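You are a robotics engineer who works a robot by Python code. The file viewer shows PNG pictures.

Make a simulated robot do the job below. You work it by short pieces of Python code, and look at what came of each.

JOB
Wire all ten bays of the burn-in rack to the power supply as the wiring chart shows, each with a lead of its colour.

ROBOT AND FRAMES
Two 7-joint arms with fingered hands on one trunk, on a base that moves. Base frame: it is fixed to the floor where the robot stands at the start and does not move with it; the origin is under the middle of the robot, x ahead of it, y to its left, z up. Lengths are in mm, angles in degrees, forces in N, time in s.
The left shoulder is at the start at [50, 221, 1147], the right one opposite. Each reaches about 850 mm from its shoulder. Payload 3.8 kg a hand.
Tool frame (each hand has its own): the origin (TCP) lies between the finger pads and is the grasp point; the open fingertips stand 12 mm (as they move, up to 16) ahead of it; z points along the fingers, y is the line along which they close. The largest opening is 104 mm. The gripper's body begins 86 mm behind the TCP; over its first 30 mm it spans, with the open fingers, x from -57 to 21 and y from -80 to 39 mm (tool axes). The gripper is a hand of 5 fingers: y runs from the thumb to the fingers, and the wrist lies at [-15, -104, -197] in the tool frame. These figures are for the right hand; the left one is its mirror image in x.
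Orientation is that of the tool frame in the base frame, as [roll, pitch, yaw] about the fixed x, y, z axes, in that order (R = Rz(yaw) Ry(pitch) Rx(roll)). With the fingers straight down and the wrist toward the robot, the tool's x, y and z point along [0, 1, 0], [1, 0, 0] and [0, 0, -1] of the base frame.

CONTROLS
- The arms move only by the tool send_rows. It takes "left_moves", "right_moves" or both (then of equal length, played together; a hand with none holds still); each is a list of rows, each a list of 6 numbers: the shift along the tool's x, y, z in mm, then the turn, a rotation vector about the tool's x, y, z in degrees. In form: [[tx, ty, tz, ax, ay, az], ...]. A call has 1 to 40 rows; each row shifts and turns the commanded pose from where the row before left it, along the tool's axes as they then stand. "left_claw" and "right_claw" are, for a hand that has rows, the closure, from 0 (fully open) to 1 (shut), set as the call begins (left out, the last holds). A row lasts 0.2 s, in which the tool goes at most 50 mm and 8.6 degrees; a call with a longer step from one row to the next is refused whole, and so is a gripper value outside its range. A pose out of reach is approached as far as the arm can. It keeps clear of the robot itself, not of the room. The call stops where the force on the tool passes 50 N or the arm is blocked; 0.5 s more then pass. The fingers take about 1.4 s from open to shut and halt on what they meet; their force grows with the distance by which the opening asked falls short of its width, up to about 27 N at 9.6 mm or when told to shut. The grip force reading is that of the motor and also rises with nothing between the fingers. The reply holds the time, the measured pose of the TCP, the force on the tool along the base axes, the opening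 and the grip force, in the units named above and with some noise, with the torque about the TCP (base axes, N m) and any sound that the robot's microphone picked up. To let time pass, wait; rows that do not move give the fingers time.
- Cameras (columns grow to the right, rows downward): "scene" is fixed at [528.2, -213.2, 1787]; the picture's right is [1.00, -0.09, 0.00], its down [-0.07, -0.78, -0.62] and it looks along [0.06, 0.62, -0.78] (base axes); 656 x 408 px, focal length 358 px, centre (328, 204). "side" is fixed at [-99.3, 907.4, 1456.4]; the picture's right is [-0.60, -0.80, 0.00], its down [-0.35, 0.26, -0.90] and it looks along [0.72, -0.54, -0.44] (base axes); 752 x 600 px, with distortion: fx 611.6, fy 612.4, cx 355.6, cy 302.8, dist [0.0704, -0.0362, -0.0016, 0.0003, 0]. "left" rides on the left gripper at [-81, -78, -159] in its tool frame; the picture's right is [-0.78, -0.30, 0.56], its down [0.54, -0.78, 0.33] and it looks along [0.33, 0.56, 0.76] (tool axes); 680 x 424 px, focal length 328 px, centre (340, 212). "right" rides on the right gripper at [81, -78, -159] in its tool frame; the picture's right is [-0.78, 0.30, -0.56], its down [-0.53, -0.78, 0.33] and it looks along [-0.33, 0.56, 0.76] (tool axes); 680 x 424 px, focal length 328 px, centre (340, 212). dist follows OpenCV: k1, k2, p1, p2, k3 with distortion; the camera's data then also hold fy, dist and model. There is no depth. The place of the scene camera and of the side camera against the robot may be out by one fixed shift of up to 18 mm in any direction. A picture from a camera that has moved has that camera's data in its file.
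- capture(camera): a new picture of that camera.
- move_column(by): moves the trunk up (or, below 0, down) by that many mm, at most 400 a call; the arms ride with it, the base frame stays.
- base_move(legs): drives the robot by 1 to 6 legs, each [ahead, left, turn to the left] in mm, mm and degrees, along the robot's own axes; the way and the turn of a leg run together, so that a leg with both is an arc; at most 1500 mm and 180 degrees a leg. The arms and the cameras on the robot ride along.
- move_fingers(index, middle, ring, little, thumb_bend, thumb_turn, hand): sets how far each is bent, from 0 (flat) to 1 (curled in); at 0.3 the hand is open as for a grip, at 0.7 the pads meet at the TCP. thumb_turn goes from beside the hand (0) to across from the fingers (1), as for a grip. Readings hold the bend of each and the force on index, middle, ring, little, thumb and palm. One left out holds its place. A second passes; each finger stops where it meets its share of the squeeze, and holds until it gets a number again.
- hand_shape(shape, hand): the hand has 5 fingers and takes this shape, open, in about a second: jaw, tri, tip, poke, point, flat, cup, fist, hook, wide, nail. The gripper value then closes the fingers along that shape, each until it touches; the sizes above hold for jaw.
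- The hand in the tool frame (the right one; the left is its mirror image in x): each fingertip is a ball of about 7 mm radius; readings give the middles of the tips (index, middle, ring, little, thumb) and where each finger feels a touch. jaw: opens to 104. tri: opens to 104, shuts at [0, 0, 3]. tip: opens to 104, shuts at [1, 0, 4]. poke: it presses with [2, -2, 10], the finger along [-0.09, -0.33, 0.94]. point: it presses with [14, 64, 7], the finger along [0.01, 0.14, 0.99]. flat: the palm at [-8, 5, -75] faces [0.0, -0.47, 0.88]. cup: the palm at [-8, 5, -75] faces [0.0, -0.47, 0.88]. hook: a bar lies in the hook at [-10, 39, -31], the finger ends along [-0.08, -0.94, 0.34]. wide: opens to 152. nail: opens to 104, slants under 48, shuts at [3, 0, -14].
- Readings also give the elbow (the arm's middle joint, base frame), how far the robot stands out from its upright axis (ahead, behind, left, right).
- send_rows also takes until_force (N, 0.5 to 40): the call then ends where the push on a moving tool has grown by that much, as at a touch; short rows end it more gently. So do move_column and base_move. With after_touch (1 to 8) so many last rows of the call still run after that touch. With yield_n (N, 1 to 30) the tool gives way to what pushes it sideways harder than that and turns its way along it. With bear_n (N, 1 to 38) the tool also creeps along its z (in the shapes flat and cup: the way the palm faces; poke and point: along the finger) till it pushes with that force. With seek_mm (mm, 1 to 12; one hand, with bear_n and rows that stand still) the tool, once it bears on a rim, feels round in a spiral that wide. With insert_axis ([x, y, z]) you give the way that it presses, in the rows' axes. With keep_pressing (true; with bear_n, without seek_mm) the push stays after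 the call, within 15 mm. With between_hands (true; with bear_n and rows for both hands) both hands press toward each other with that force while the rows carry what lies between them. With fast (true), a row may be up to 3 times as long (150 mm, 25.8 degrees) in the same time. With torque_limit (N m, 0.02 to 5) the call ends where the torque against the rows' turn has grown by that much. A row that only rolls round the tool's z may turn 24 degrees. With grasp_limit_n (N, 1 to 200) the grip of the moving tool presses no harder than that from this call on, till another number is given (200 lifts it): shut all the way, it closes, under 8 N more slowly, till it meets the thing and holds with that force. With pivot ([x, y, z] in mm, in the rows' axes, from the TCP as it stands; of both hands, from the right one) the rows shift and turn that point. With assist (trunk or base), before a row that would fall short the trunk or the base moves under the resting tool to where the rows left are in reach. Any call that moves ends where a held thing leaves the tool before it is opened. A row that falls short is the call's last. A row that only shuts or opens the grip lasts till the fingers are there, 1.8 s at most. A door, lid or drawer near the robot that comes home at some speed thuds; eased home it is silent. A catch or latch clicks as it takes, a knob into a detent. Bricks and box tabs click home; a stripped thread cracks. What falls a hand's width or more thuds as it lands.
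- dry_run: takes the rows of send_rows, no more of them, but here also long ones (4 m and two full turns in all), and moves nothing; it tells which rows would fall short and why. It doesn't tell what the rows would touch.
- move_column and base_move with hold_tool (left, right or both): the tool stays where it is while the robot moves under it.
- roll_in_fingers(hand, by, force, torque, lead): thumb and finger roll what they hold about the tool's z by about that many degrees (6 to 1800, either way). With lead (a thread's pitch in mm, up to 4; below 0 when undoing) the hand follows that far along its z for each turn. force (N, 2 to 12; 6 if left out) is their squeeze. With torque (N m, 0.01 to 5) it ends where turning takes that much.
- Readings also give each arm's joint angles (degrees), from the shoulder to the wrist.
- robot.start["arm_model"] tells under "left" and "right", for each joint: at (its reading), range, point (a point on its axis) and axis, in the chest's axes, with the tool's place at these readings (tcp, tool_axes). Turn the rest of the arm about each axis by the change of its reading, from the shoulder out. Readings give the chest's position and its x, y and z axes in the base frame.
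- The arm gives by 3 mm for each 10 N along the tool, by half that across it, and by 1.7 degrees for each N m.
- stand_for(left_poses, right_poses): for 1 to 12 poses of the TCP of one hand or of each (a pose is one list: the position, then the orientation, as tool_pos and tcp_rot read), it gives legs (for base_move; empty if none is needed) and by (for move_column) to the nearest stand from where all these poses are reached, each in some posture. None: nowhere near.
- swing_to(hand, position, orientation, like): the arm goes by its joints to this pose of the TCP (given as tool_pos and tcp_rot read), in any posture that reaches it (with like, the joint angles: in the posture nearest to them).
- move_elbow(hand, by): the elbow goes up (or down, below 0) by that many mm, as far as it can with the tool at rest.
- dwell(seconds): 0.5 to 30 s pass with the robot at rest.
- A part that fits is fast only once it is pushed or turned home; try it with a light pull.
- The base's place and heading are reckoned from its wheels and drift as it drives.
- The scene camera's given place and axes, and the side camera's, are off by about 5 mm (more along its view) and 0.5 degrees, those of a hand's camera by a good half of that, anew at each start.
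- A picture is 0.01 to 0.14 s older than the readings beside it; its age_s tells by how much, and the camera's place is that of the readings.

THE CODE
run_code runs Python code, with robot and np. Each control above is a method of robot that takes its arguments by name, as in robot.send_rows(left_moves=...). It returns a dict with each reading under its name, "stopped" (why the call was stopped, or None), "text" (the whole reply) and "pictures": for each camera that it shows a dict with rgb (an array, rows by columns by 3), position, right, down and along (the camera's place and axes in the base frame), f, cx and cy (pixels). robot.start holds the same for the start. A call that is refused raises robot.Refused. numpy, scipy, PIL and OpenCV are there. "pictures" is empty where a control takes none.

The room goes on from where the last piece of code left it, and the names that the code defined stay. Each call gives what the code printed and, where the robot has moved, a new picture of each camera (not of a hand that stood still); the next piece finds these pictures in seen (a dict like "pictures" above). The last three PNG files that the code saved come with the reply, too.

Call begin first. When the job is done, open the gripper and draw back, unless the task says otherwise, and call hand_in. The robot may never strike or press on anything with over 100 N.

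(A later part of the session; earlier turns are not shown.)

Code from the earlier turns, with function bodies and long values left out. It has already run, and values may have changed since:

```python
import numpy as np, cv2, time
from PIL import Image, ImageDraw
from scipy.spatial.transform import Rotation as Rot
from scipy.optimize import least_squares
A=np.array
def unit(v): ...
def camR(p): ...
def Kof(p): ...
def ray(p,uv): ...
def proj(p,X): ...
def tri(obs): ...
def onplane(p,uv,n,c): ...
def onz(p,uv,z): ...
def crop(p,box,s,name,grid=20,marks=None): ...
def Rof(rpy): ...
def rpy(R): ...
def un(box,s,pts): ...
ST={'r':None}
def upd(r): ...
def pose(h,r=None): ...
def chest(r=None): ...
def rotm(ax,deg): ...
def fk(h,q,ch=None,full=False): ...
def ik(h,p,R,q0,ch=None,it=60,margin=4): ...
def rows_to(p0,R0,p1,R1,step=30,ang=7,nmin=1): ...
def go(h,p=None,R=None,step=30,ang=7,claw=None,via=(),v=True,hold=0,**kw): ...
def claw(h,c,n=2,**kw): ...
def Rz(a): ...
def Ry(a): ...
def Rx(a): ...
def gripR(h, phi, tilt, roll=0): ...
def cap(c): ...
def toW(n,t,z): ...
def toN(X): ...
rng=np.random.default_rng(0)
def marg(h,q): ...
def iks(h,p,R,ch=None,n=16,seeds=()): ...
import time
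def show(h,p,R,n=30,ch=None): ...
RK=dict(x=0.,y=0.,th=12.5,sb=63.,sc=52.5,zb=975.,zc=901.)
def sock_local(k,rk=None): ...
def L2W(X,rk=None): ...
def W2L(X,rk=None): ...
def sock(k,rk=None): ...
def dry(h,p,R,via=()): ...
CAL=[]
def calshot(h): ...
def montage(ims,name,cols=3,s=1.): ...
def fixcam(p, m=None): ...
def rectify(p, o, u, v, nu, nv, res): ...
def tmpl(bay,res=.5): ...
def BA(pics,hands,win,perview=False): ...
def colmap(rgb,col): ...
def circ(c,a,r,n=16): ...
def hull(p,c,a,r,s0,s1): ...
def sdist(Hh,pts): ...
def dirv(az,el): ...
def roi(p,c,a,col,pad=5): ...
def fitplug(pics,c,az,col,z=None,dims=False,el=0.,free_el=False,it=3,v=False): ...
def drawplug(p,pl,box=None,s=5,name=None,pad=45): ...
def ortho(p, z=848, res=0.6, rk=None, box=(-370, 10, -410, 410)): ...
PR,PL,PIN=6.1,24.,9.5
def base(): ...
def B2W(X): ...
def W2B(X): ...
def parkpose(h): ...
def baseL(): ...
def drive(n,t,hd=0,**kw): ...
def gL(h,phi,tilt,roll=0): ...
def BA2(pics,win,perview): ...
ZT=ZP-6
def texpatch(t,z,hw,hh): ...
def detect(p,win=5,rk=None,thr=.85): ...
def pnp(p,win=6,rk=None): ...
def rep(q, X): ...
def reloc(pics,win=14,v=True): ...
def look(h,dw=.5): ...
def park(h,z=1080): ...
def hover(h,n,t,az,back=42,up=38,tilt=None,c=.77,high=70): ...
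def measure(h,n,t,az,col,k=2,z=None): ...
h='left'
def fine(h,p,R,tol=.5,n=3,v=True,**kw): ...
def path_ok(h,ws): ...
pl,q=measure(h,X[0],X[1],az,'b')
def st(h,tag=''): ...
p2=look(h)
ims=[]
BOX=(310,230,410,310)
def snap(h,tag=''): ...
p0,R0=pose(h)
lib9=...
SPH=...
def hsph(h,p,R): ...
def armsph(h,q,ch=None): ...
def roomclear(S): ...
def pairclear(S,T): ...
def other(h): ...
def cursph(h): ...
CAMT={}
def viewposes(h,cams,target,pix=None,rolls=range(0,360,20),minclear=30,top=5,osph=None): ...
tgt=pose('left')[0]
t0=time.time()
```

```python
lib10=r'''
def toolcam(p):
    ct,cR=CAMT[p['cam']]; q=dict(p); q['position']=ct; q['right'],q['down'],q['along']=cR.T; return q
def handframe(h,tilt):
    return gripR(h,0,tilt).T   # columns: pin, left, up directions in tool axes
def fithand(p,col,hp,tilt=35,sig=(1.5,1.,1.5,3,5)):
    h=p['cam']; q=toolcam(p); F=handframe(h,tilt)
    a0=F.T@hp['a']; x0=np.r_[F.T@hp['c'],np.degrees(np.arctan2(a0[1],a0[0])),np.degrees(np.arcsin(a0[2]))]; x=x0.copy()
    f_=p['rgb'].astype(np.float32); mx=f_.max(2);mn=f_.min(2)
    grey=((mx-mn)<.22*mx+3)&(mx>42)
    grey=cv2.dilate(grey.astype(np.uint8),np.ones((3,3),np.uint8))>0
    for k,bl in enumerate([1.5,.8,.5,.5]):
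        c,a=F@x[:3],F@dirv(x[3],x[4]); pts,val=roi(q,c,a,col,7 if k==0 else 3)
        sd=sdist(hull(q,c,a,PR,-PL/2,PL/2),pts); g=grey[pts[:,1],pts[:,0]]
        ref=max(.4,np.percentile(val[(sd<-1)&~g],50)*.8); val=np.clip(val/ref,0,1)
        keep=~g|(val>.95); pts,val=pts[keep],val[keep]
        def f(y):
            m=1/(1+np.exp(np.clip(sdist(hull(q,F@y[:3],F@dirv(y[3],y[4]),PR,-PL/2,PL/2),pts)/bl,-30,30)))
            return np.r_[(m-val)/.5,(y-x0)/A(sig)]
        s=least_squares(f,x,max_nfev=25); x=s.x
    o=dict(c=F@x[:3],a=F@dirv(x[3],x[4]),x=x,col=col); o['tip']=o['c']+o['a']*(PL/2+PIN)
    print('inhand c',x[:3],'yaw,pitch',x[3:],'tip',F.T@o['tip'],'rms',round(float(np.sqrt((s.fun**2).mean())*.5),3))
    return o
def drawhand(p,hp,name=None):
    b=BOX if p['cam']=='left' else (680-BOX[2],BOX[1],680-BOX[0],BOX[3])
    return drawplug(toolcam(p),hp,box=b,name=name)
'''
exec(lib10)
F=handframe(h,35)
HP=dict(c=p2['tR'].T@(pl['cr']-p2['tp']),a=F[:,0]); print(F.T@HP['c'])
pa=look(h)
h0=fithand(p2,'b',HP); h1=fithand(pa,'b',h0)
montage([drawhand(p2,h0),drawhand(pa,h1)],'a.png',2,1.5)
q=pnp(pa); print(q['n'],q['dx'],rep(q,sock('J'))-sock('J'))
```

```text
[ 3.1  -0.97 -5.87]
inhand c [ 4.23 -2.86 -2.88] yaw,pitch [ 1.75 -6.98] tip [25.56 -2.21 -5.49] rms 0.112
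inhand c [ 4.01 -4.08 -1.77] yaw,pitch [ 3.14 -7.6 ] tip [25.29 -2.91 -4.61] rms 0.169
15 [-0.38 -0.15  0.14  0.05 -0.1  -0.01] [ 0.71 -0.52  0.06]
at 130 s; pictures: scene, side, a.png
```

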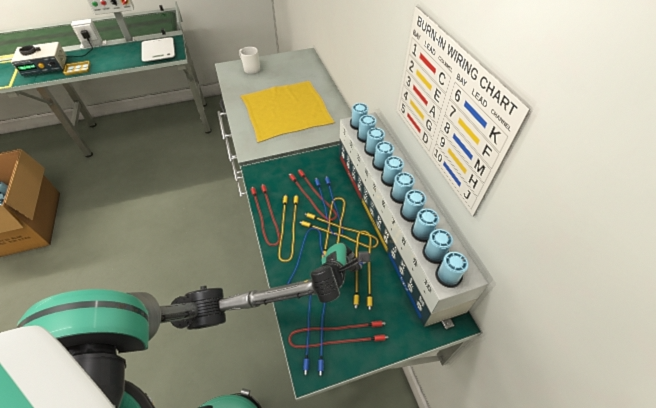

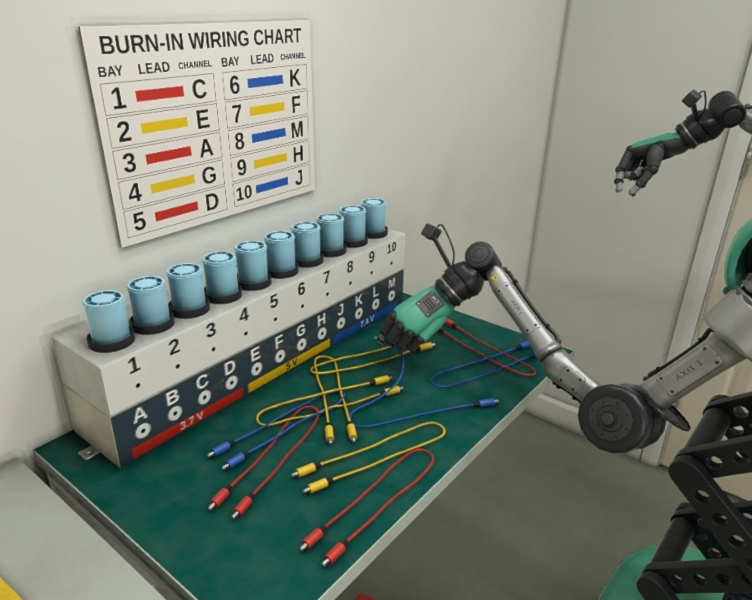

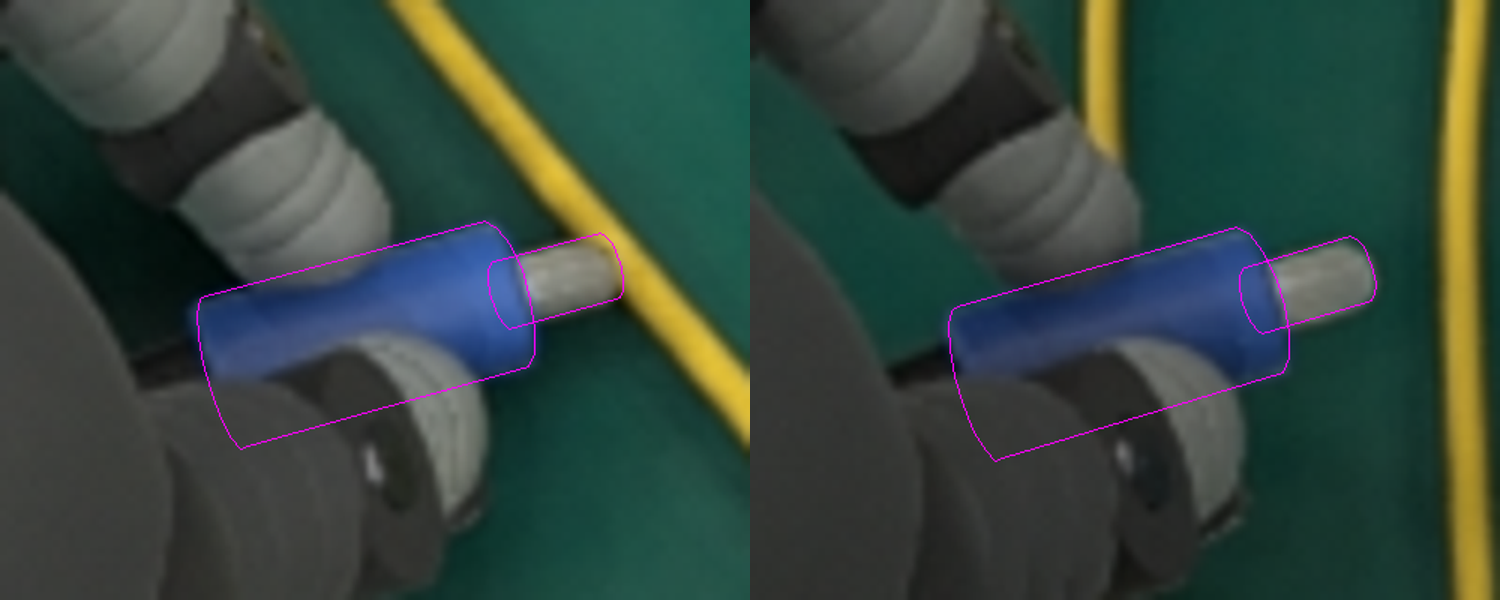

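```python
HP['c']=F@A([3.1,-1,-6.3])
hp=fithand(pa,'b',HP,sig=(1.,.5,.08,2,.25))
def insR(h,hp,tilt=35):
    R=gL(h,0,tilt); a=R@hp['a']; n=Rz(RK['th'])[:,0]
    return Rot.align_vectors([n],[a])[0].as_matrix()@R
def aim(h,k,hp,R,gap,n=3,tol=.45,off=(0,0)):
    for i in range(n):
        p=look(h,.5); q=pnp(p)
        tipW=q['position']+camR(q)@(CAMT[h][1].T@(hp['tip']-CAMT[h][0]))
        e=W2L(tipW)-sock_local(k)-[-gap,off[0],off[1]]
        print('aim',q['n'],'tip err',e)
        if (np.hypot(e[1],e[2])<tol and abs(e[0])<1.5) or i==n-1 or q['n']<4: break
        p0,R0=pose(h); r=go(h,p0-Rz(RK['th'])@e,R0,step=4,hold=1,v=False)
        if r['stopped']: break
    return q,e
NW=lambda: Rz(RK['th'])[:,0]
R=insR(h,hp); k='J'
go(h,sock(k)-R@hp['tip']-NW()*25,R,step=8,ang=3); st(h)
go(h,sock(k)-R@hp['tip']-NW()*8,R,step=4,hold=1); st(h)
q,e=aim(h,k,hp,R,8)
drawhand(q['raw'],hp,'a.png')
```

```text
inhand c [ 4.94 -2.07 -6.29] yaw,pitch [ 0.16 -0.12] tip [26.44 -2.02 -6.34] rms 0.208
left at [704.2 301.5 890.8] err [-0.96  0.04 -2.58] 0.4 F [0.4, -0.2, 0.0] w 2.5 
 L [ -52.36 -132.35  890.8 ] F [ 0.34 -0.29  0.  ] w 2.5 g 5.3 ff [4.1, 0.0, 0.0, 0.0, 4.2, 0.1] tips [-1.8, 7.8, 3.2] [-0.8, -11.7, 4.5] touch [[-0.4, 3.1, 6.8], None, None, None, [0.1, -6.2, 5.6]]  
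left at [722.7 304.4 895.6] err [ 1.05 -1.17  2.22] 0.3 F [0.3, 1.7, -0.1] w 3.2 
 L [ -33.71 -134.01  895.6 ] F [ 0.7   1.58 -0.1 ] w 3.2 g 5.6 ff [4.9, 0.0, 0.0, 0.0, 4.8, 0.0] tips [-1.8, 7.8, 3.2] [-1.0, -11.2, 2.9] touch [[0.6, 4.0, 6.1], None, None, None, [0.1, -5.9, 5.7]]  
aim 17 tip err [0.01 0.59 2.5 ]
aim 17 tip err [ 0.17  0.56 -0.02]
aim 17 tip err [-0.22  0.02  0.01]
at 136 s; pictures: scene, left, side, a.png
```

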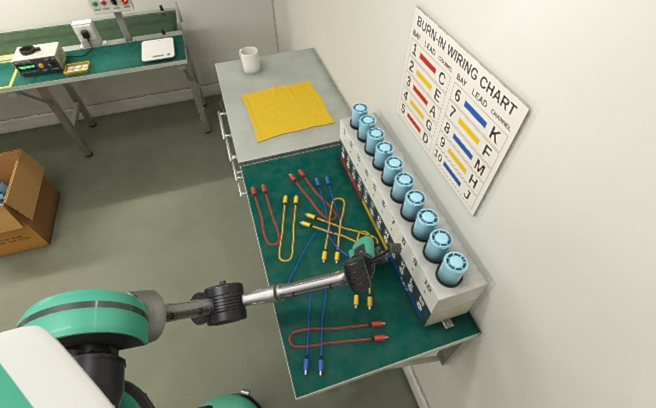

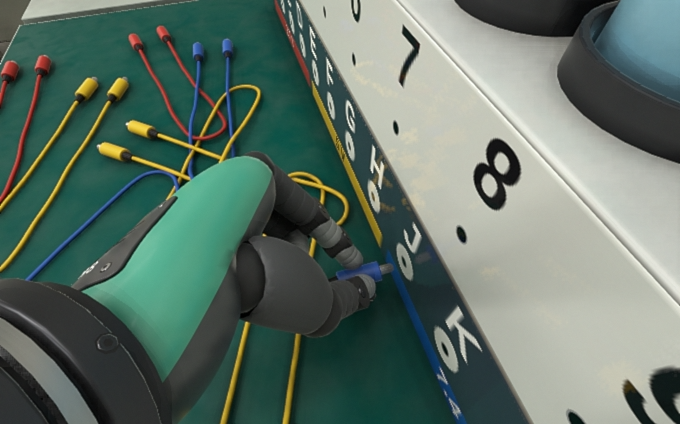

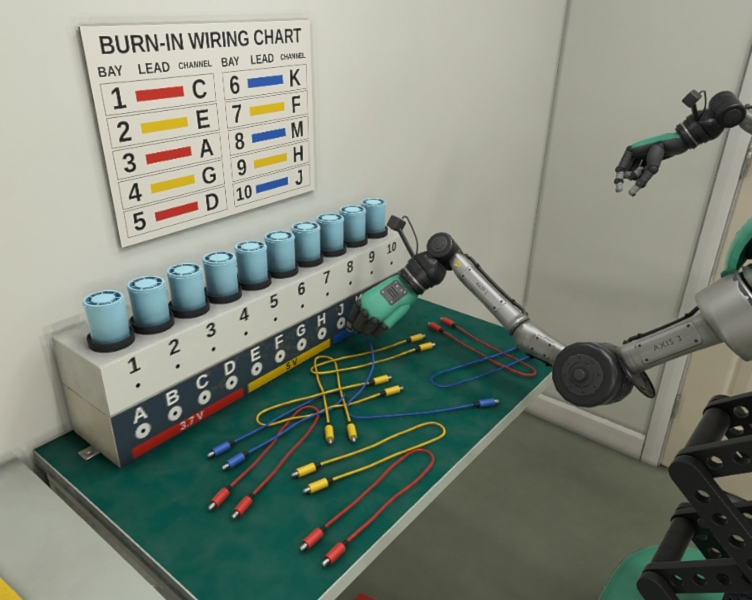

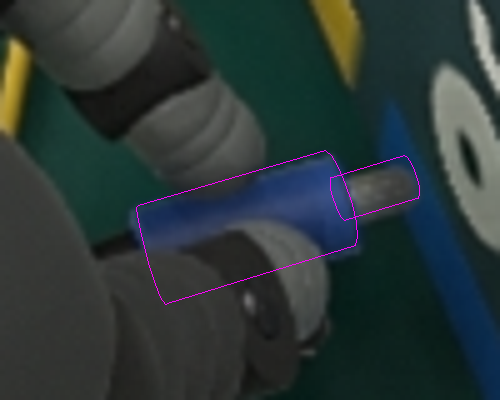

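```python
def tiperr(h,k,hp,tag=''):
    p=look(h,.5); q=pnp(p)
    tipW=q['position']+camR(q)@(CAMT[h][1].T@(hp['tip']-CAMT[h][0])); e=W2L(tipW)-sock_local(k)
    im=drawhand(p,hp); ImageDraw.Draw(im).text((30,380),tag,fill=(255,255,0)); ims.append(im)
    print(tag,'n',q['n'],'tip',e,'F',A(ST['r'][h+'_ft_force'])@Rz(RK['th'])); return e
def push(h,d,f,step=1.,side=(0,0)):
    p0,R0=pose(h); r=go(h,p0+Rz(RK['th'])@[d,side[0],side[1]],R0,step=step,v=False,until_force=f); st(h,'push'); return r
ims=[]
r=push(h,7,2.5,side=(.5,0)); tiperr(h,k,hp,'a')
r=push(h,5,2.5); tiperr(h,k,hp,'b')
montage(ims,'a.png',3)
```

```text
push L [ -27.99 -134.2   892.4 ] F [-0.46  0.22 -0.7 ] w 4.0 g 5.1 ff [5.1, 0.0, 0.0, 0.1, 4.8, 0.0] tips [-1.8, 7.8, 3.2] [-2.2, -11.1, 3.2] touch [[-0.4, 4.3, 5.5], None, None, None, [-1.4, -6.2, 5.8]]  
a n 17 tip [-2.17  0.07 -0.23] F [ 0.78 -0.61 -0.2 ]
left at [731.7 308.3 891.5] err [-1.45  1.49 -0.9 ] 0.0 F [0.3, 0.3, 0.4] w 0.2 STOP stopped in row 6 (left hand): the held thing left the tool; the commanded pose is now the measured one
push L [ -24.03 -132.41  891.5 ] F [0.36 0.22 0.4 ] w 0.2 g 4.8 ff [0.0, 0.0, 0.0, 0.0, 0.1, 0.0] tips [-1.8, 5.1, 3.5] [0.4, -7.3, 3.1] touch [None, None, None, None, None] stopped in row 6 (left hand): the held thing left the tool; the commanded pose is now the  
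b n 16 tip [ 1.6   1.61 -0.83] F [0.29 0.34 0.1 ]
at 141 s; pictures: scene, left, side, a.png
```

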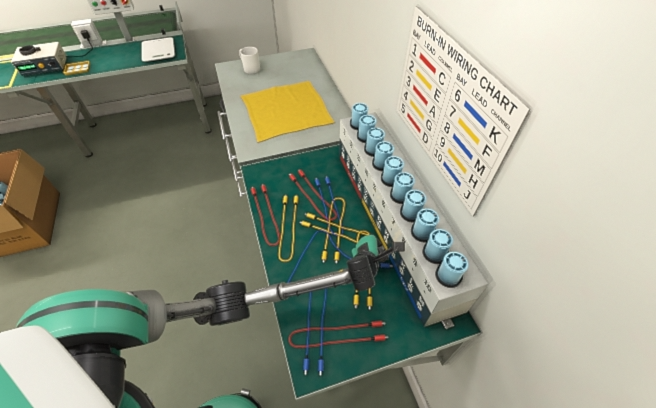

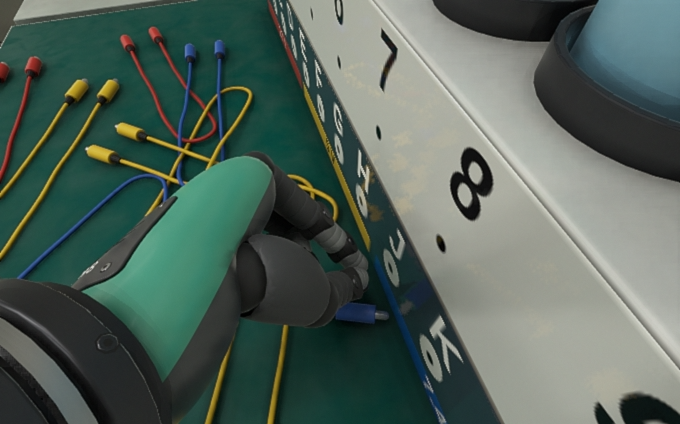

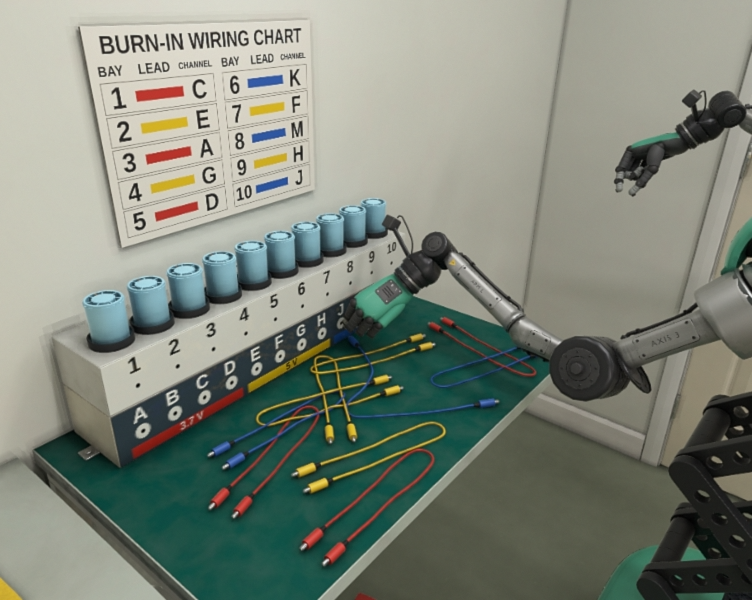

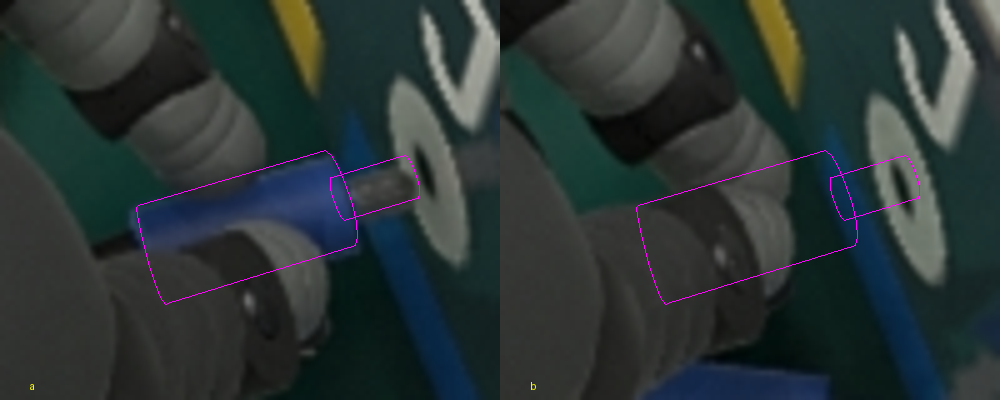

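```python
claw(h,.77)
p0,R0=pose(h)
go(h,p0-NW()*90+[0,0,50],R0,step=15)
go(h,L2W([-250,-260,1080]),gL(h,-100,0)); print(ST['r'][h+'_joint angles'])
tgt=pose('left')[0]+[0,0,15]
V=viewposes('right',[tgt+dirv(RK['th']-100,el)*d for d in (130,160,200) for el in (0,)],tgt,top=8,minclear=25)
```

```text
left at [645.4 286.1 940.7] err [ 1.12 -0.52 -0.8 ] 0.0 F [0.2, 0.4, 0.1] w 22.2 
left at [ 543.6  131.1 1081.9] err [0.27 1.29 1.9 ] 0.1 F [0.0, 0.8, 0.6] w 22.2 
[60.9, 43.5, -22.1, 123.0, 55.9, -109.0, 35.1]
at 148 s; pictures: scene, left, side
```

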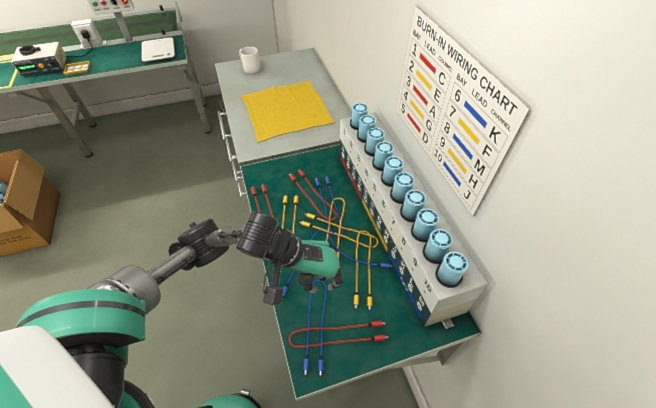

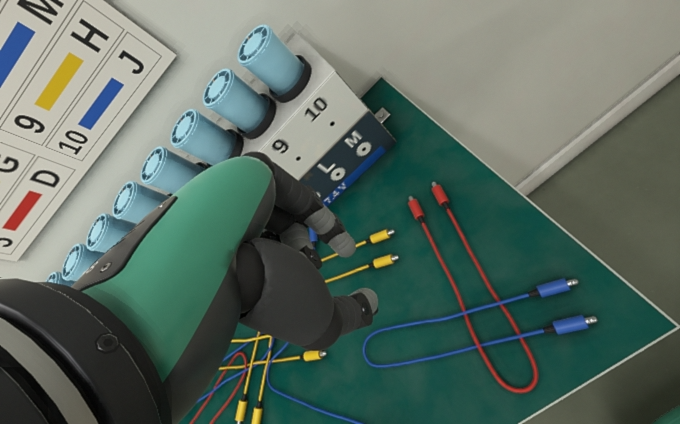

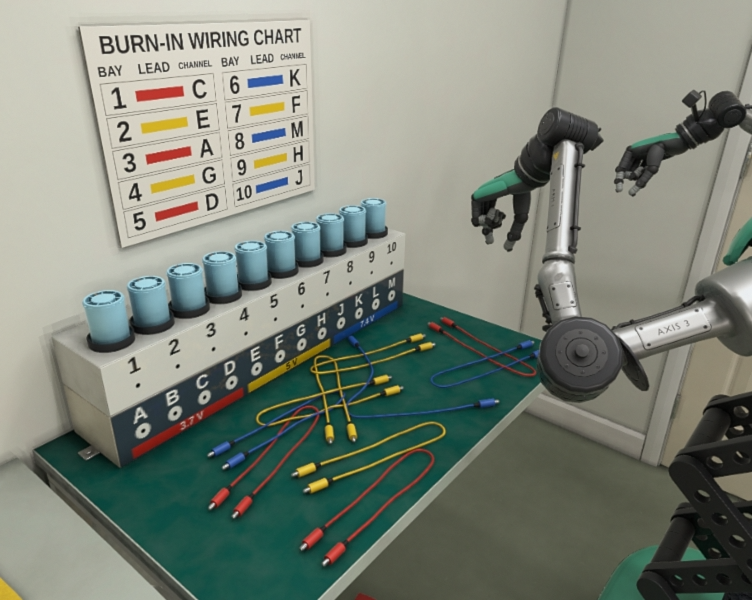

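```python
t0=time.time(); out=[]
qL=A(ST['r']['left_joint angles']);qR=A(ST['r']['right_joint angles'])
while time.time()-t0<25:
    pL=B2W([rng.uniform(400,550),rng.uniform(0,200),rng.uniform(1050,1200)]); az=rng.uniform(-130,-60); ti=rng.uniform(20,80)
    RL=gripR('left',base()[2]+az,ti,rng.uniform(-30,30))
    d=RL[:,0]; C=pL+RL@[0,0,-10]-d*rng.uniform(130,190)
    uv=[(150,200),(220,110),(130,310),(340,70)][rng.integers(4)]
    dc=unit([(uv[0]-340)/328.3,(uv[1]-212)/328.3,1]); Rc=rotm(d,rng.uniform(0,360))@Rot.align_vectors([d],[dc])[0].as_matrix()
    RR=Rc@CAMT['right'][1].T; pR=C-RR@CAMT['right'][0]
    SL,SR=hsph('left',pL,RL),hsph('right',pR,RR)
    if min(pairclear(SL,SR),roomclear(np.r_[SL,SR]).min())<25: continue
    q1,e1=ik('left',pL,RL,qL,it=30)
    if e1>1: continue
    q2,e2=ik('right',pR,RR,qR,it=30)
    if e2>1: continue
    SL=np.r_[SL,armsph('left',q1)];SR=np.r_[SR,armsph('right',q2)]
    cl=min(pairclear(SL,SR),roomclear(np.r_[SL,SR]).min())
    if cl<25: continue
    out.append((min(marg('left',q1).min(),marg('right',q2).min(),25)+min(cl,50)*.3-.1*max(np.abs(q1-qL).max(),np.abs(q2-qR).max()),pL,RL,pR,RR,q1,q2,cl,uv,np.linalg.norm(C-pL)))
out.sort(key=lambda o:-o[0]); print(len(out))
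for o in out[:6]: print(round(o[0],1),W2B(o[1]),W2B(o[3]),o[5].round(),o[6].round(),round(o[7]),o[8],round(o[9]))
```

```text
181
27.7 [ 513.48   19.15 1152.02] [ 496.08  -40.06 1081.58] [ 62.  22. -23. 117.  49. -88.  49.] [-47. 128.  58. 106. 141. -34.  24.] 64 (220, 110) 185
26.8 [ 459.82   14.64 1101.91] [ 542.85  -35.74 1080.27] [ 54.  22. -19. 115.  71. -89.  28.] [-47. 127.  56. 123.  25. -26. 104.] 45 (150, 200) 141
26.2 [ 437.5    32.16 1131.89] [ 502.67  -37.38 1133.47] [ 49.  25. -12. 125.  71. -86.  35.] [-25. 129.  47. 128.  50. -23.  89.] 51 (150, 200) 177
25.4 [ 490.58    2.52 1055.17] [516.23 -63.14 995.96] [ 55.  18. -21. 100.  74. -91.  27.] [-41. 131.  42. 123.  52. -27. 118.] 52 (150, 200) 158
24.8 [ 485.84   11.44 1084.86] [ 425.36   -9.34 1014.4 ] [ 51.  26. -26. 126.  46. -83.  45.] [-50. 121.  48. 126. 122. -13.  66.] 54 (220, 110) 177
21.4 [ 469.76    8.89 1114.02] [ 405.75  -48.02 1074.21] [ 34.  18.  -9. 124.  66. -69.  40.] [-23. 135.  49. 124. 118. -50.  87.] 57 (220, 110) 180
at 148 s; pictures: none, as the robot has not moved
```

```python
upd(robot.hand_shape(shape='nail',hand='left'))
hover(h,-140,-220,-112,tilt=15,up=25,back=45,high=80)
pl,q=measure(h,-140,-220,-112,'y'); st(h)
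drawplug(q,pl,name='a.png',pad=100)
```

```text
left at [644.2 241.2 875.5] err [-2.44  1.39 -2.5 ] 0.5 F [0.1, 0.3, -0.2] w 24.3 
[44.7, 40.7, -19.1, 80.9, 66.7, -73.6, -7.6] elbow [-514.48  -47.99  985.1 ]
n 6 plug [-142.72 -217.27  853.  ] az -113.6 rep [-0.02 -1.38 -1.52] rms 0.178
n 6 plug [-142.72 -217.25  853.  ] az -113.6 rep [-0.04 -1.35 -1.42] rms 0.176
 L [-125.1  -176.04  875.8 ] F [-0.46 -0.61  0.1 ] w 24.3 g 0.0 ff [0.1, 0.1, 0.0, 0.0, 0.0, 0.1] tips [-2.8, 19.2, -13.6] [-3.1, -20.3, -14.7] touch [None, None, None, None, None]
at 152 s; pictures: scene, left, side, a.png
```

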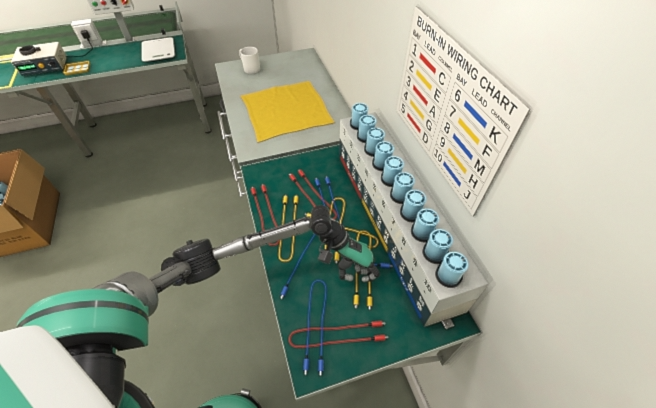

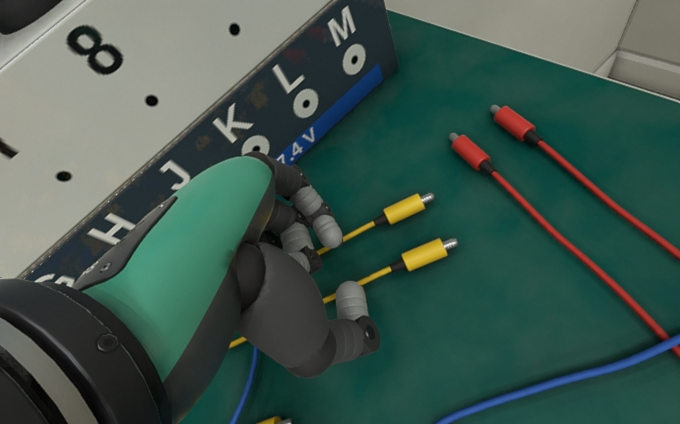

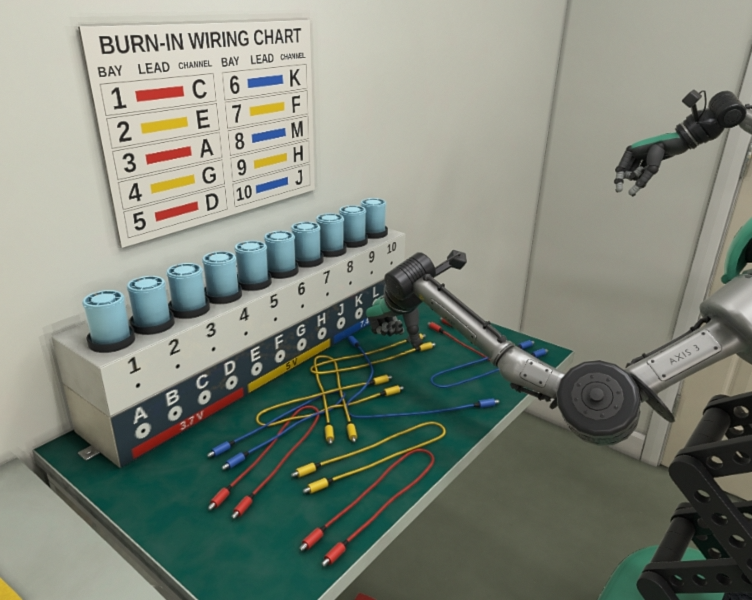

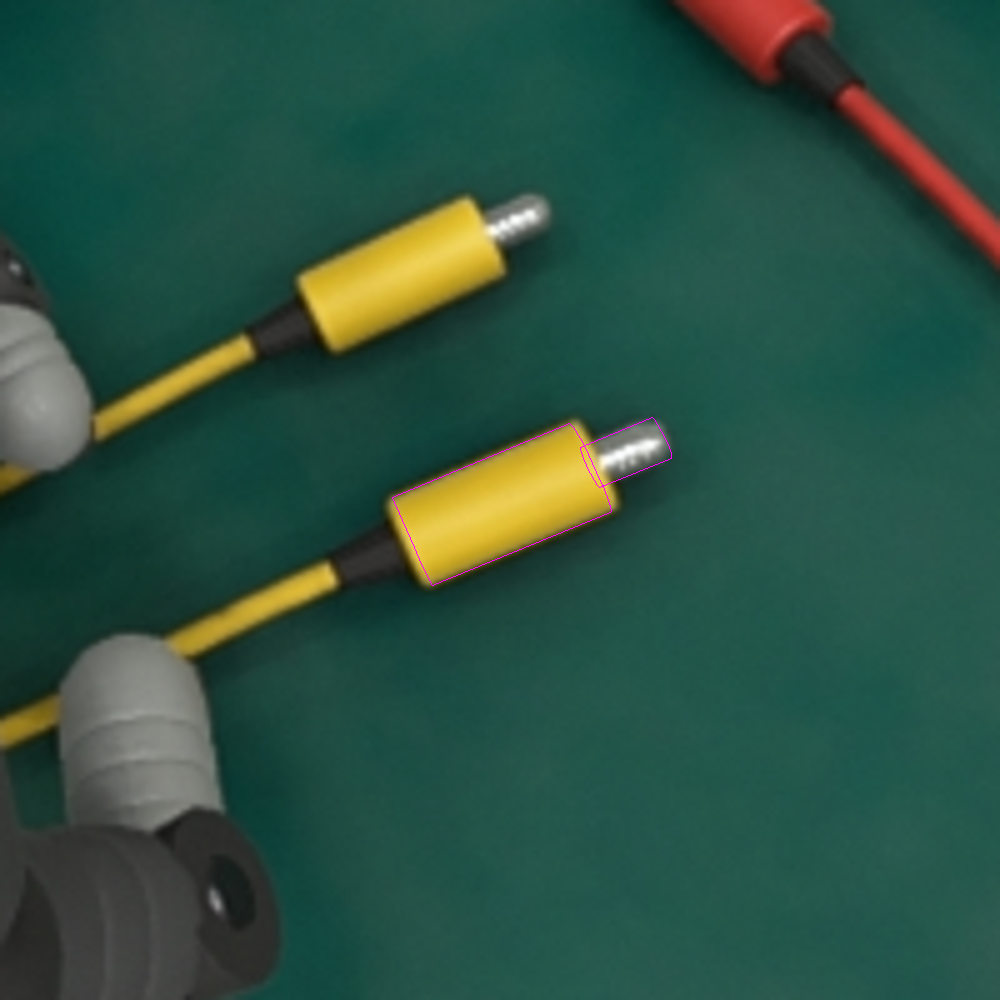

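```python
MIDN=A([-3,-.5,-14.2])
def downto(h,pl,tilt,mid,f=3,roll=0,back=1.):
    R=gripR(h,pl['az'],tilt,roll); a=dirv(pl['az'],0)
    G=pl['cr']-a*back+[0,0,3]-R@mid
    go(h,G+[0,0,25],R,step=15,v=False)
    go(h,G+[0,0,8],R,step=5,hold=1,v=False)
    e=pose(h)[0]-G; go(h,G+[0,0,4],R,step=3,hold=1,v=False); st(h,'above')
    dn=[float(v) for v in R.T@[0,0,-1]]
    upd(robot.send_rows(**{h+'_moves':[[0]*6]*10},bear_n=f,insert_axis=dn)); st(h,'down'); print(pose(h)[0]-G)
    return dn
ims=[];BOX=(300,225,410,325)
dn=downto(h,pl,15,MIDN); snap(h,'down')
r=upd(robot.send_rows(left_moves=[[0]*6]*10,left_claw=1,grasp_limit_n=6,bear_n=3,insert_axis=dn)); st(h,'shut'); pg=snap(h,'shut')
p0,R0=pose(h)
go(h,p0+[0,0,14],R0,step=4,hold=3); st(h); snap(h,'lift')
montage(ims,'a.png',3)
```

```text
above L [-141.69 -217.35  846.7 ] F [-0.15  1.07  3.9 ] w 24.6 g 0.1 ff [3.6, 0.1, 0.0, 0.0, 0.0, 0.0] tips [-2.8, 19.2, -13.6] [-3.1, -20.3, -14.7] touch [[1.4, 36.6, -14.1], None, None, None, None]  
down L [-141.5  -217.81  846.8 ] F [0.48 0.7  2.9 ] w 24.1 g 0.0 ff [3.9, 0.0, 0.1, 0.0, 0.1, 0.1] tips [-1.8, 19.3, -13.9] [-3.1, -20.3, -14.7] touch [[2.1, 35.9, -14.5], None, None, None, None]  
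[0.82 0.98 6.76]
shut L [-141.01 -217.94  845.7 ] F [ 0.7  -0.07  3.3 ] w 5.5 g 6.0 ff [7.0, 0.0, 0.0, 0.1, 6.2, 0.1] tips [-4.4, 9.0, -13.2] [-2.7, -13.3, -14.9] touch [[1.2, 2.8, -7.9], None, None, None, [0.6, -7.3, -6.9]]  
left at [638.4 197.2 858.9] err [-0.5  0.2 -0.8] 0.1 F [-0.1, -0.8, -1.1] w 5.3 
 L [-141.45 -217.62  858.9 ] F [-0.29 -0.75 -1.1 ] w 5.3 g 6.0 ff [5.0, 0.1, 0.0, 0.1, 5.0, 0.1] tips [-4.4, 9.0, -13.2] [-2.7, -13.3, -14.9] touch [[1.1, 2.7, -7.3], None, None, None, [1.2, -7.8, -6.8]]
at 163 s; pictures: scene, left, side, a.png
```

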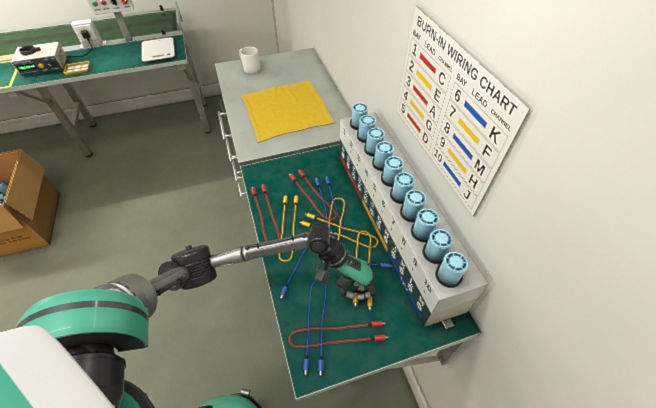

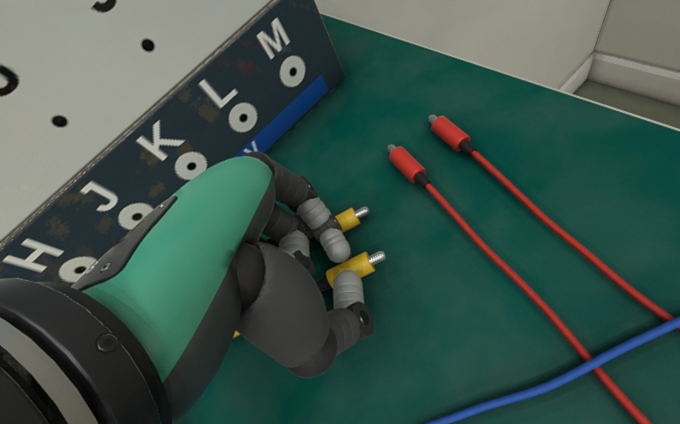

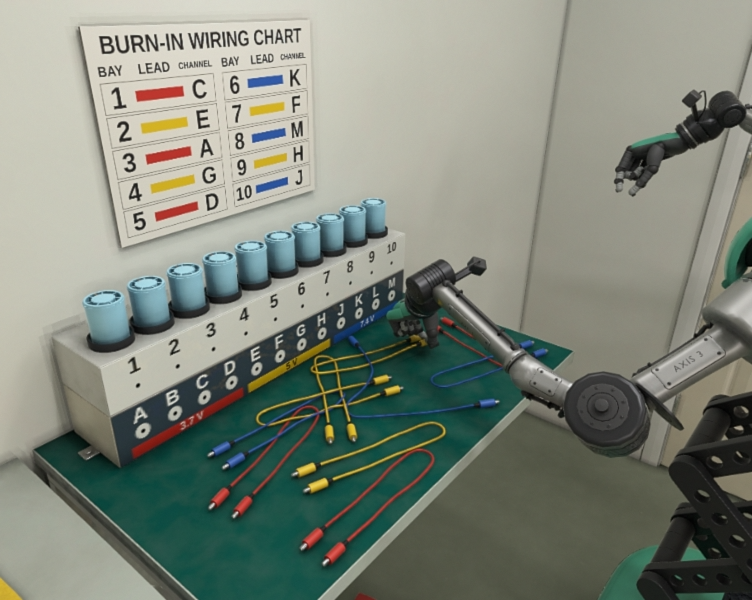

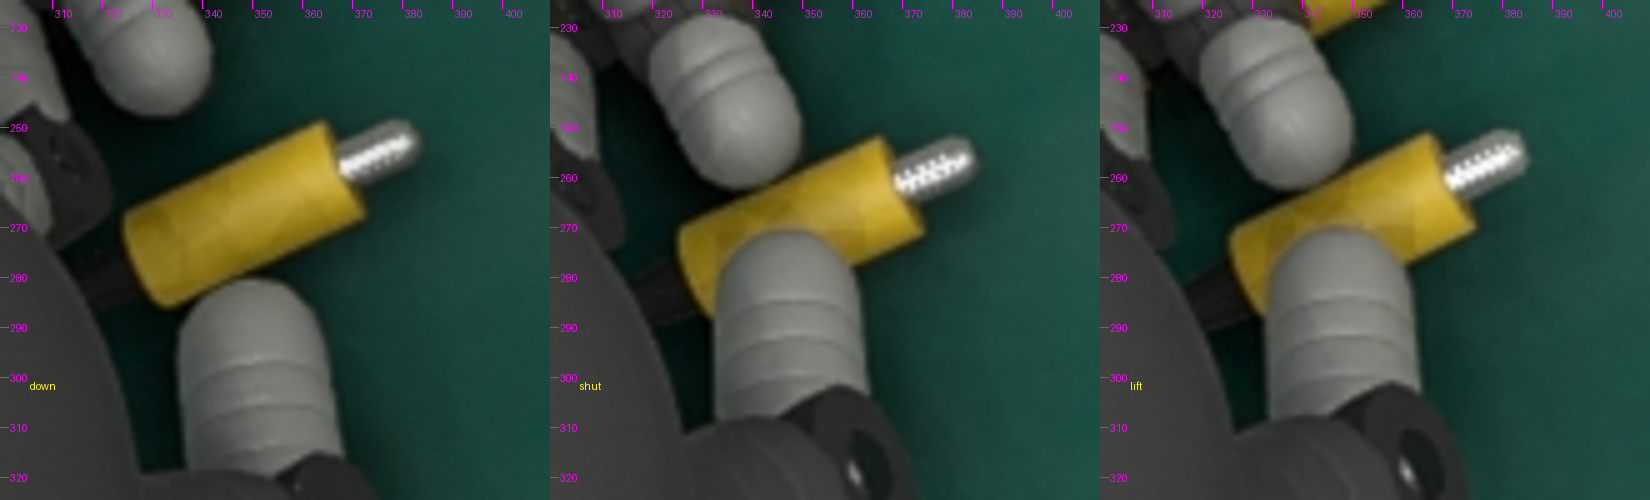

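```python
ims=[]
p1,R1=pose(h)
d=Rz(RK['th'])@[-33,10,0]
go(h,p1+d,R1,step=6); st(h)
go(h,p0+d+[0,0,1.5],R1,step=3,hold=1); st(h)
claw(h,.77); snap(h,'open')
go(h,p1+d+[0,0,20],R1,step=10,v=False)
hover(h,-175.5,-207,-113,tilt=35,up=25,back=40,high=0)
pl,q=measure(h,-175.5,-207,-113,'y'); st(h)
ims.append(drawplug(q,pl,pad=50))
montage(ims,'a.png',3)
```

```text
left at [603.7 197.9 857.3] err [-0.26 -1.02 -1.6 ] 0.1 F [0.4, 0.4, -1.0] w 5.3 
 L [-174.95 -208.54  857.3 ] F [ 0.48  0.29 -1.  ] w 5.3 g 5.9 ff [4.9, 0.0, 0.0, 0.1, 5.0, 0.1] tips [-4.4, 9.0, -13.2] [-2.7, -13.3, -14.9] touch [[0.6, 3.6, -7.1], None, None, None, [0.4, -7.4, -6.8]]  
left at [604.4 200.3 849.2] err [-0.06  1.58  2.  ] 0.0 F [-0.5, 0.5, 0.2] w 5.3 
 L [-173.69 -206.38  849.2 ] F [-0.36  0.61  0.2 ] w 5.3 g 6.0 ff [5.0, 0.1, 0.0, 0.1, 5.0, 0.0] tips [-4.4, 9.0, -13.2] [-2.7, -13.3, -14.9] touch [[0.7, 2.7, -7.1], None, None, None, [1.2, -7.9, -7.0]]  
left at [606.  239.5 877.1] err [-3.04  0.73 -0.9 ] 0.5 F [-0.5, -0.3, -0.4] w 24.2 
[39.6, 41.0, -10.4, 74.3, 84.8, -79.4, -12.2] elbow [-528.51  -43.05  975.8 ]
n 10 plug [-176.44 -205.89  853.  ] az -119.4 rep [-0.17 -0.35 -0.3 ] rms 0.065
n 10 plug [-176.43 -205.88  853.  ] az -119.5 rep [-0.13 -0.4  -0.27] rms 0.067
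 L [-162.6  -168.95  877.1 ] F [-0.34  0.29  0.1 ] w 24.2 g 0.0 ff [0.0, 0.0, 0.0, 0.0, 0.1, 0.0] tips [-2.3, 18.5, -13.7] [-1.6, -20.1, -15.0] touch [None, None, None, None, None]
at 171 s; pictures: scene, left, side, a.png
```

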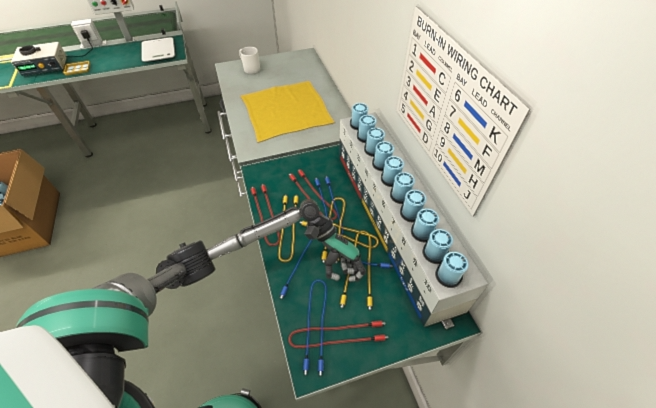

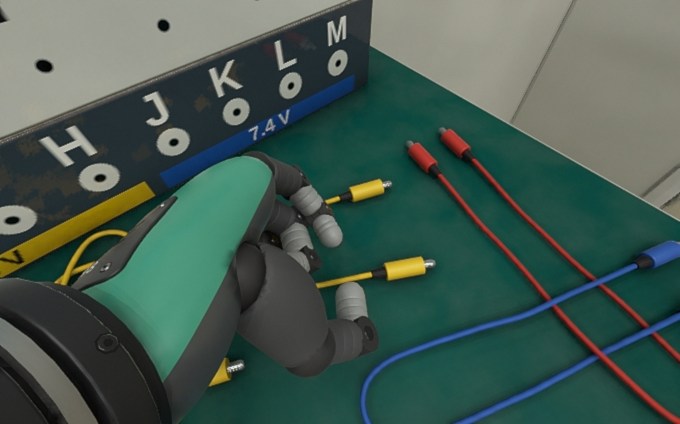

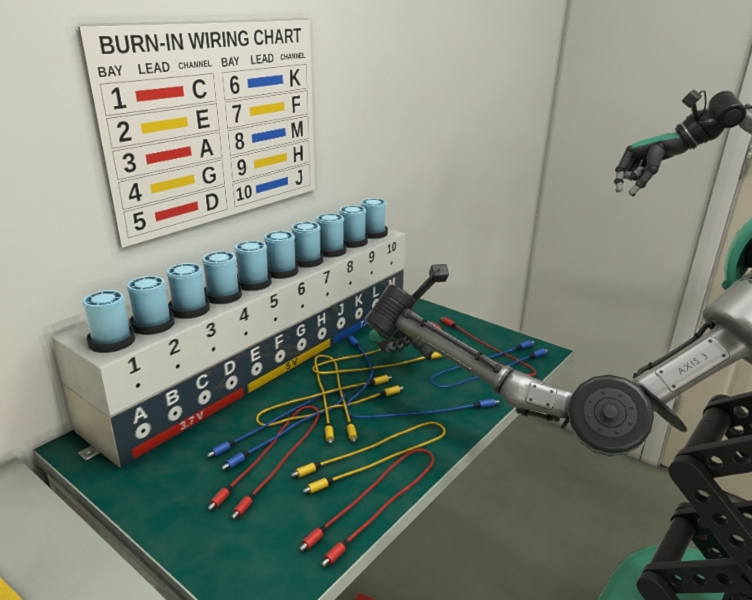

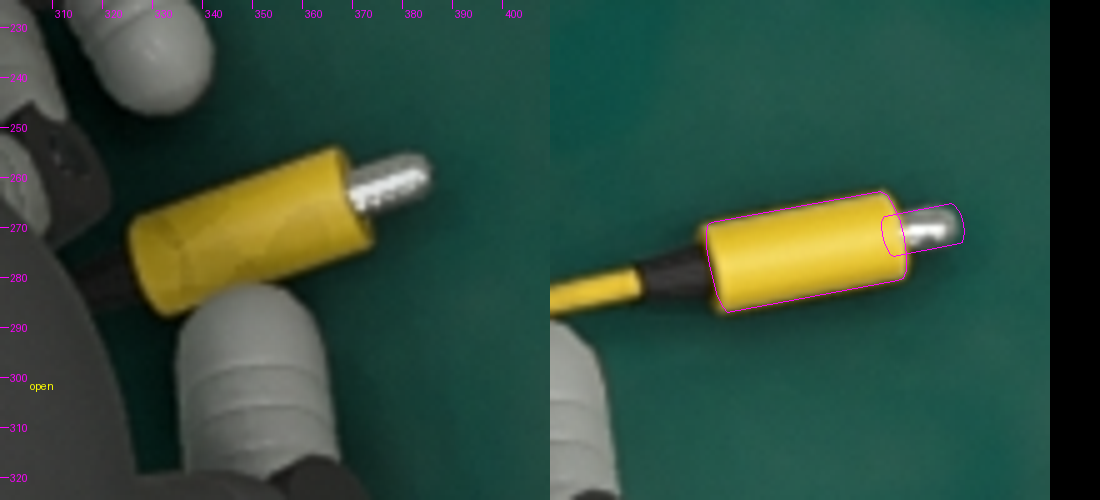

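```python
ims=[]
MIDN=A([-2.7,-1.,-14.2])
dn=downto(h,pl,35,MIDN); snap(h,'down')
montage(ims,'a.png',3)
```

```text
above L [-179.92 -210.29  848.  ] F [ 0.22  0.46 -0.3 ] w 24.2 g 0.1 ff [0.2, 0.0, 0.0, 0.0, 0.0, 0.0] tips [-2.3, 18.5, -13.7] [-1.6, -20.1, -15.0] touch [None, None, None, None, None]  
down L [-177.86 -209.88  841.6 ] F [-0.63  0.36  1.8 ] w 24.2 g 0.0 ff [0.0, 0.1, 1.5, 0.8, 0.0, 0.0] tips [-2.3, 18.5, -13.7] [-1.6, -20.1, -15.0] touch [None, None, [34.6, 23.7, -29.8], [48.6, 16.2, -39.6], None]  
[ 0.09  1.18 -0.93]
at 177 s; pictures: scene, left, side, a.png
```

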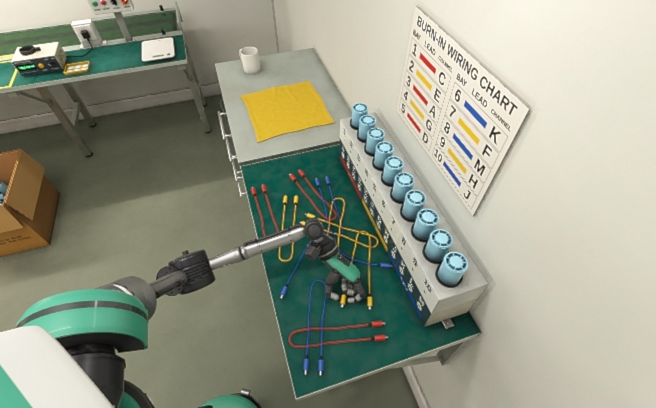

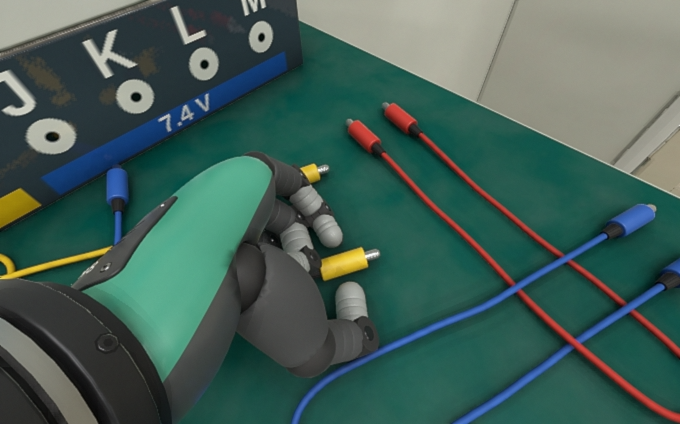

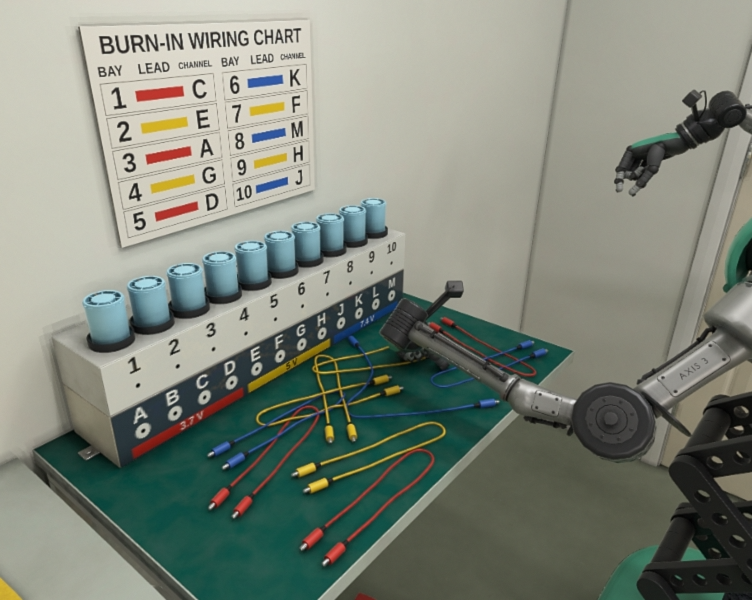

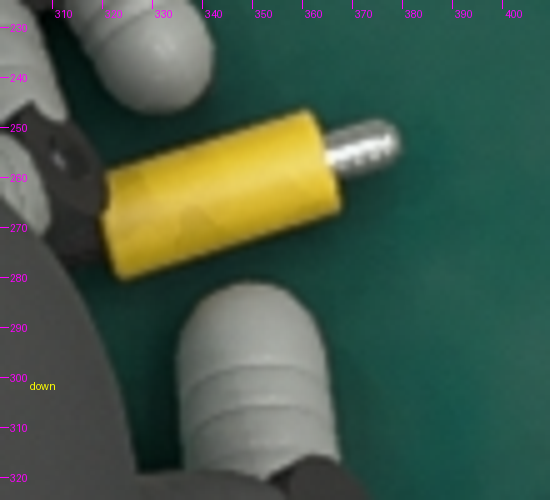

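```python
r=upd(robot.send_rows(left_moves=[[0]*6]*10,left_claw=1,grasp_limit_n=6,bear_n=3,insert_axis=dn)); st(h,'shut'); pg=snap(h,'shut')
p0,R0=pose(h)
go(h,p0+[0,0,14],R0,step=4,hold=3); st(h); snap(h,'lift')
claw(h,1,n=8,grasp_limit_n=10); st(h); snap(h,'10')
claw(h,1,n=8,grasp_limit_n=15); st(h); snap(h,'15')
upd(robot.dwell(seconds=8)); st(h); snap(h,'wait')
montage(ims,'a.png',3)
```

```text
shut L [-178.15 -210.22  841.4 ] F [-0.24  0.27  2.5 ] w 4.3 g 5.9 ff [6.8, 0.0, 0.0, 0.0, 6.8, 0.0] tips [-3.8, 8.1, -12.9] [-2.9, -14.2, -15.8] touch [[-2.0, 4.3, -10.9], None, None, None, [-2.8, -8.2, -12.7]]  
left at [602.9 195.7 852.6] err [ 1.9  0.2 -2.8] 0.1 F [-0.6, 0.1, 0.5] w 5.0 
 L [-176.26 -210.48  852.6 ] F [-0.56  0.24  0.5 ] w 5.0 g 3.2 ff [3.3, 0.1, 0.0, 0.1, 3.5, 0.1] tips [-3.8, 8.1, -12.9] [-2.4, -12.6, -14.6] touch [[-2.7, 4.6, -12.4], None, None, None, [-2.0, -6.7, -13.4]]  
 L [-176.16 -210.51  852.1 ] F [-0.24 -0.97  0.2 ] w 4.8 g 4.6 ff [4.7, 0.0, 0.0, 0.0, 4.8, 0.0] tips [-3.8, 8.1, -12.9] [-3.2, -12.9, -14.4] touch [[-1.9, 3.7, -10.6], None, None, None, [-2.1, -7.4, -12.5]]  
 L [-176.14 -210.41  852.1 ] F [0.32 0.02 0.  ] w 4.7 g 6.9 ff [6.0, 0.1, 0.0, 0.0, 6.3, 0.0] tips [-3.8, 8.1, -12.9] [-3.2, -12.9, -14.4] touch [[-2.1, 4.3, -10.7], None, None, None, [-3.2, -7.8, -10.9]]  
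 L [-176.14 -210.41  852.1 ] F [-0.24  0.27 -0.5 ] w 3.9 g 6.6 ff [6.0, 0.0, 0.0, 0.1, 6.0, 0.0] tips [-3.8, 8.1, -12.9] [-3.2, -12.9, -14.4] touch [[-2.9, 3.3, -12.1], None, None, None, [-2.8, -7.9, -11.6]]
at 193 s; pictures: scene, left, side, a.png
```

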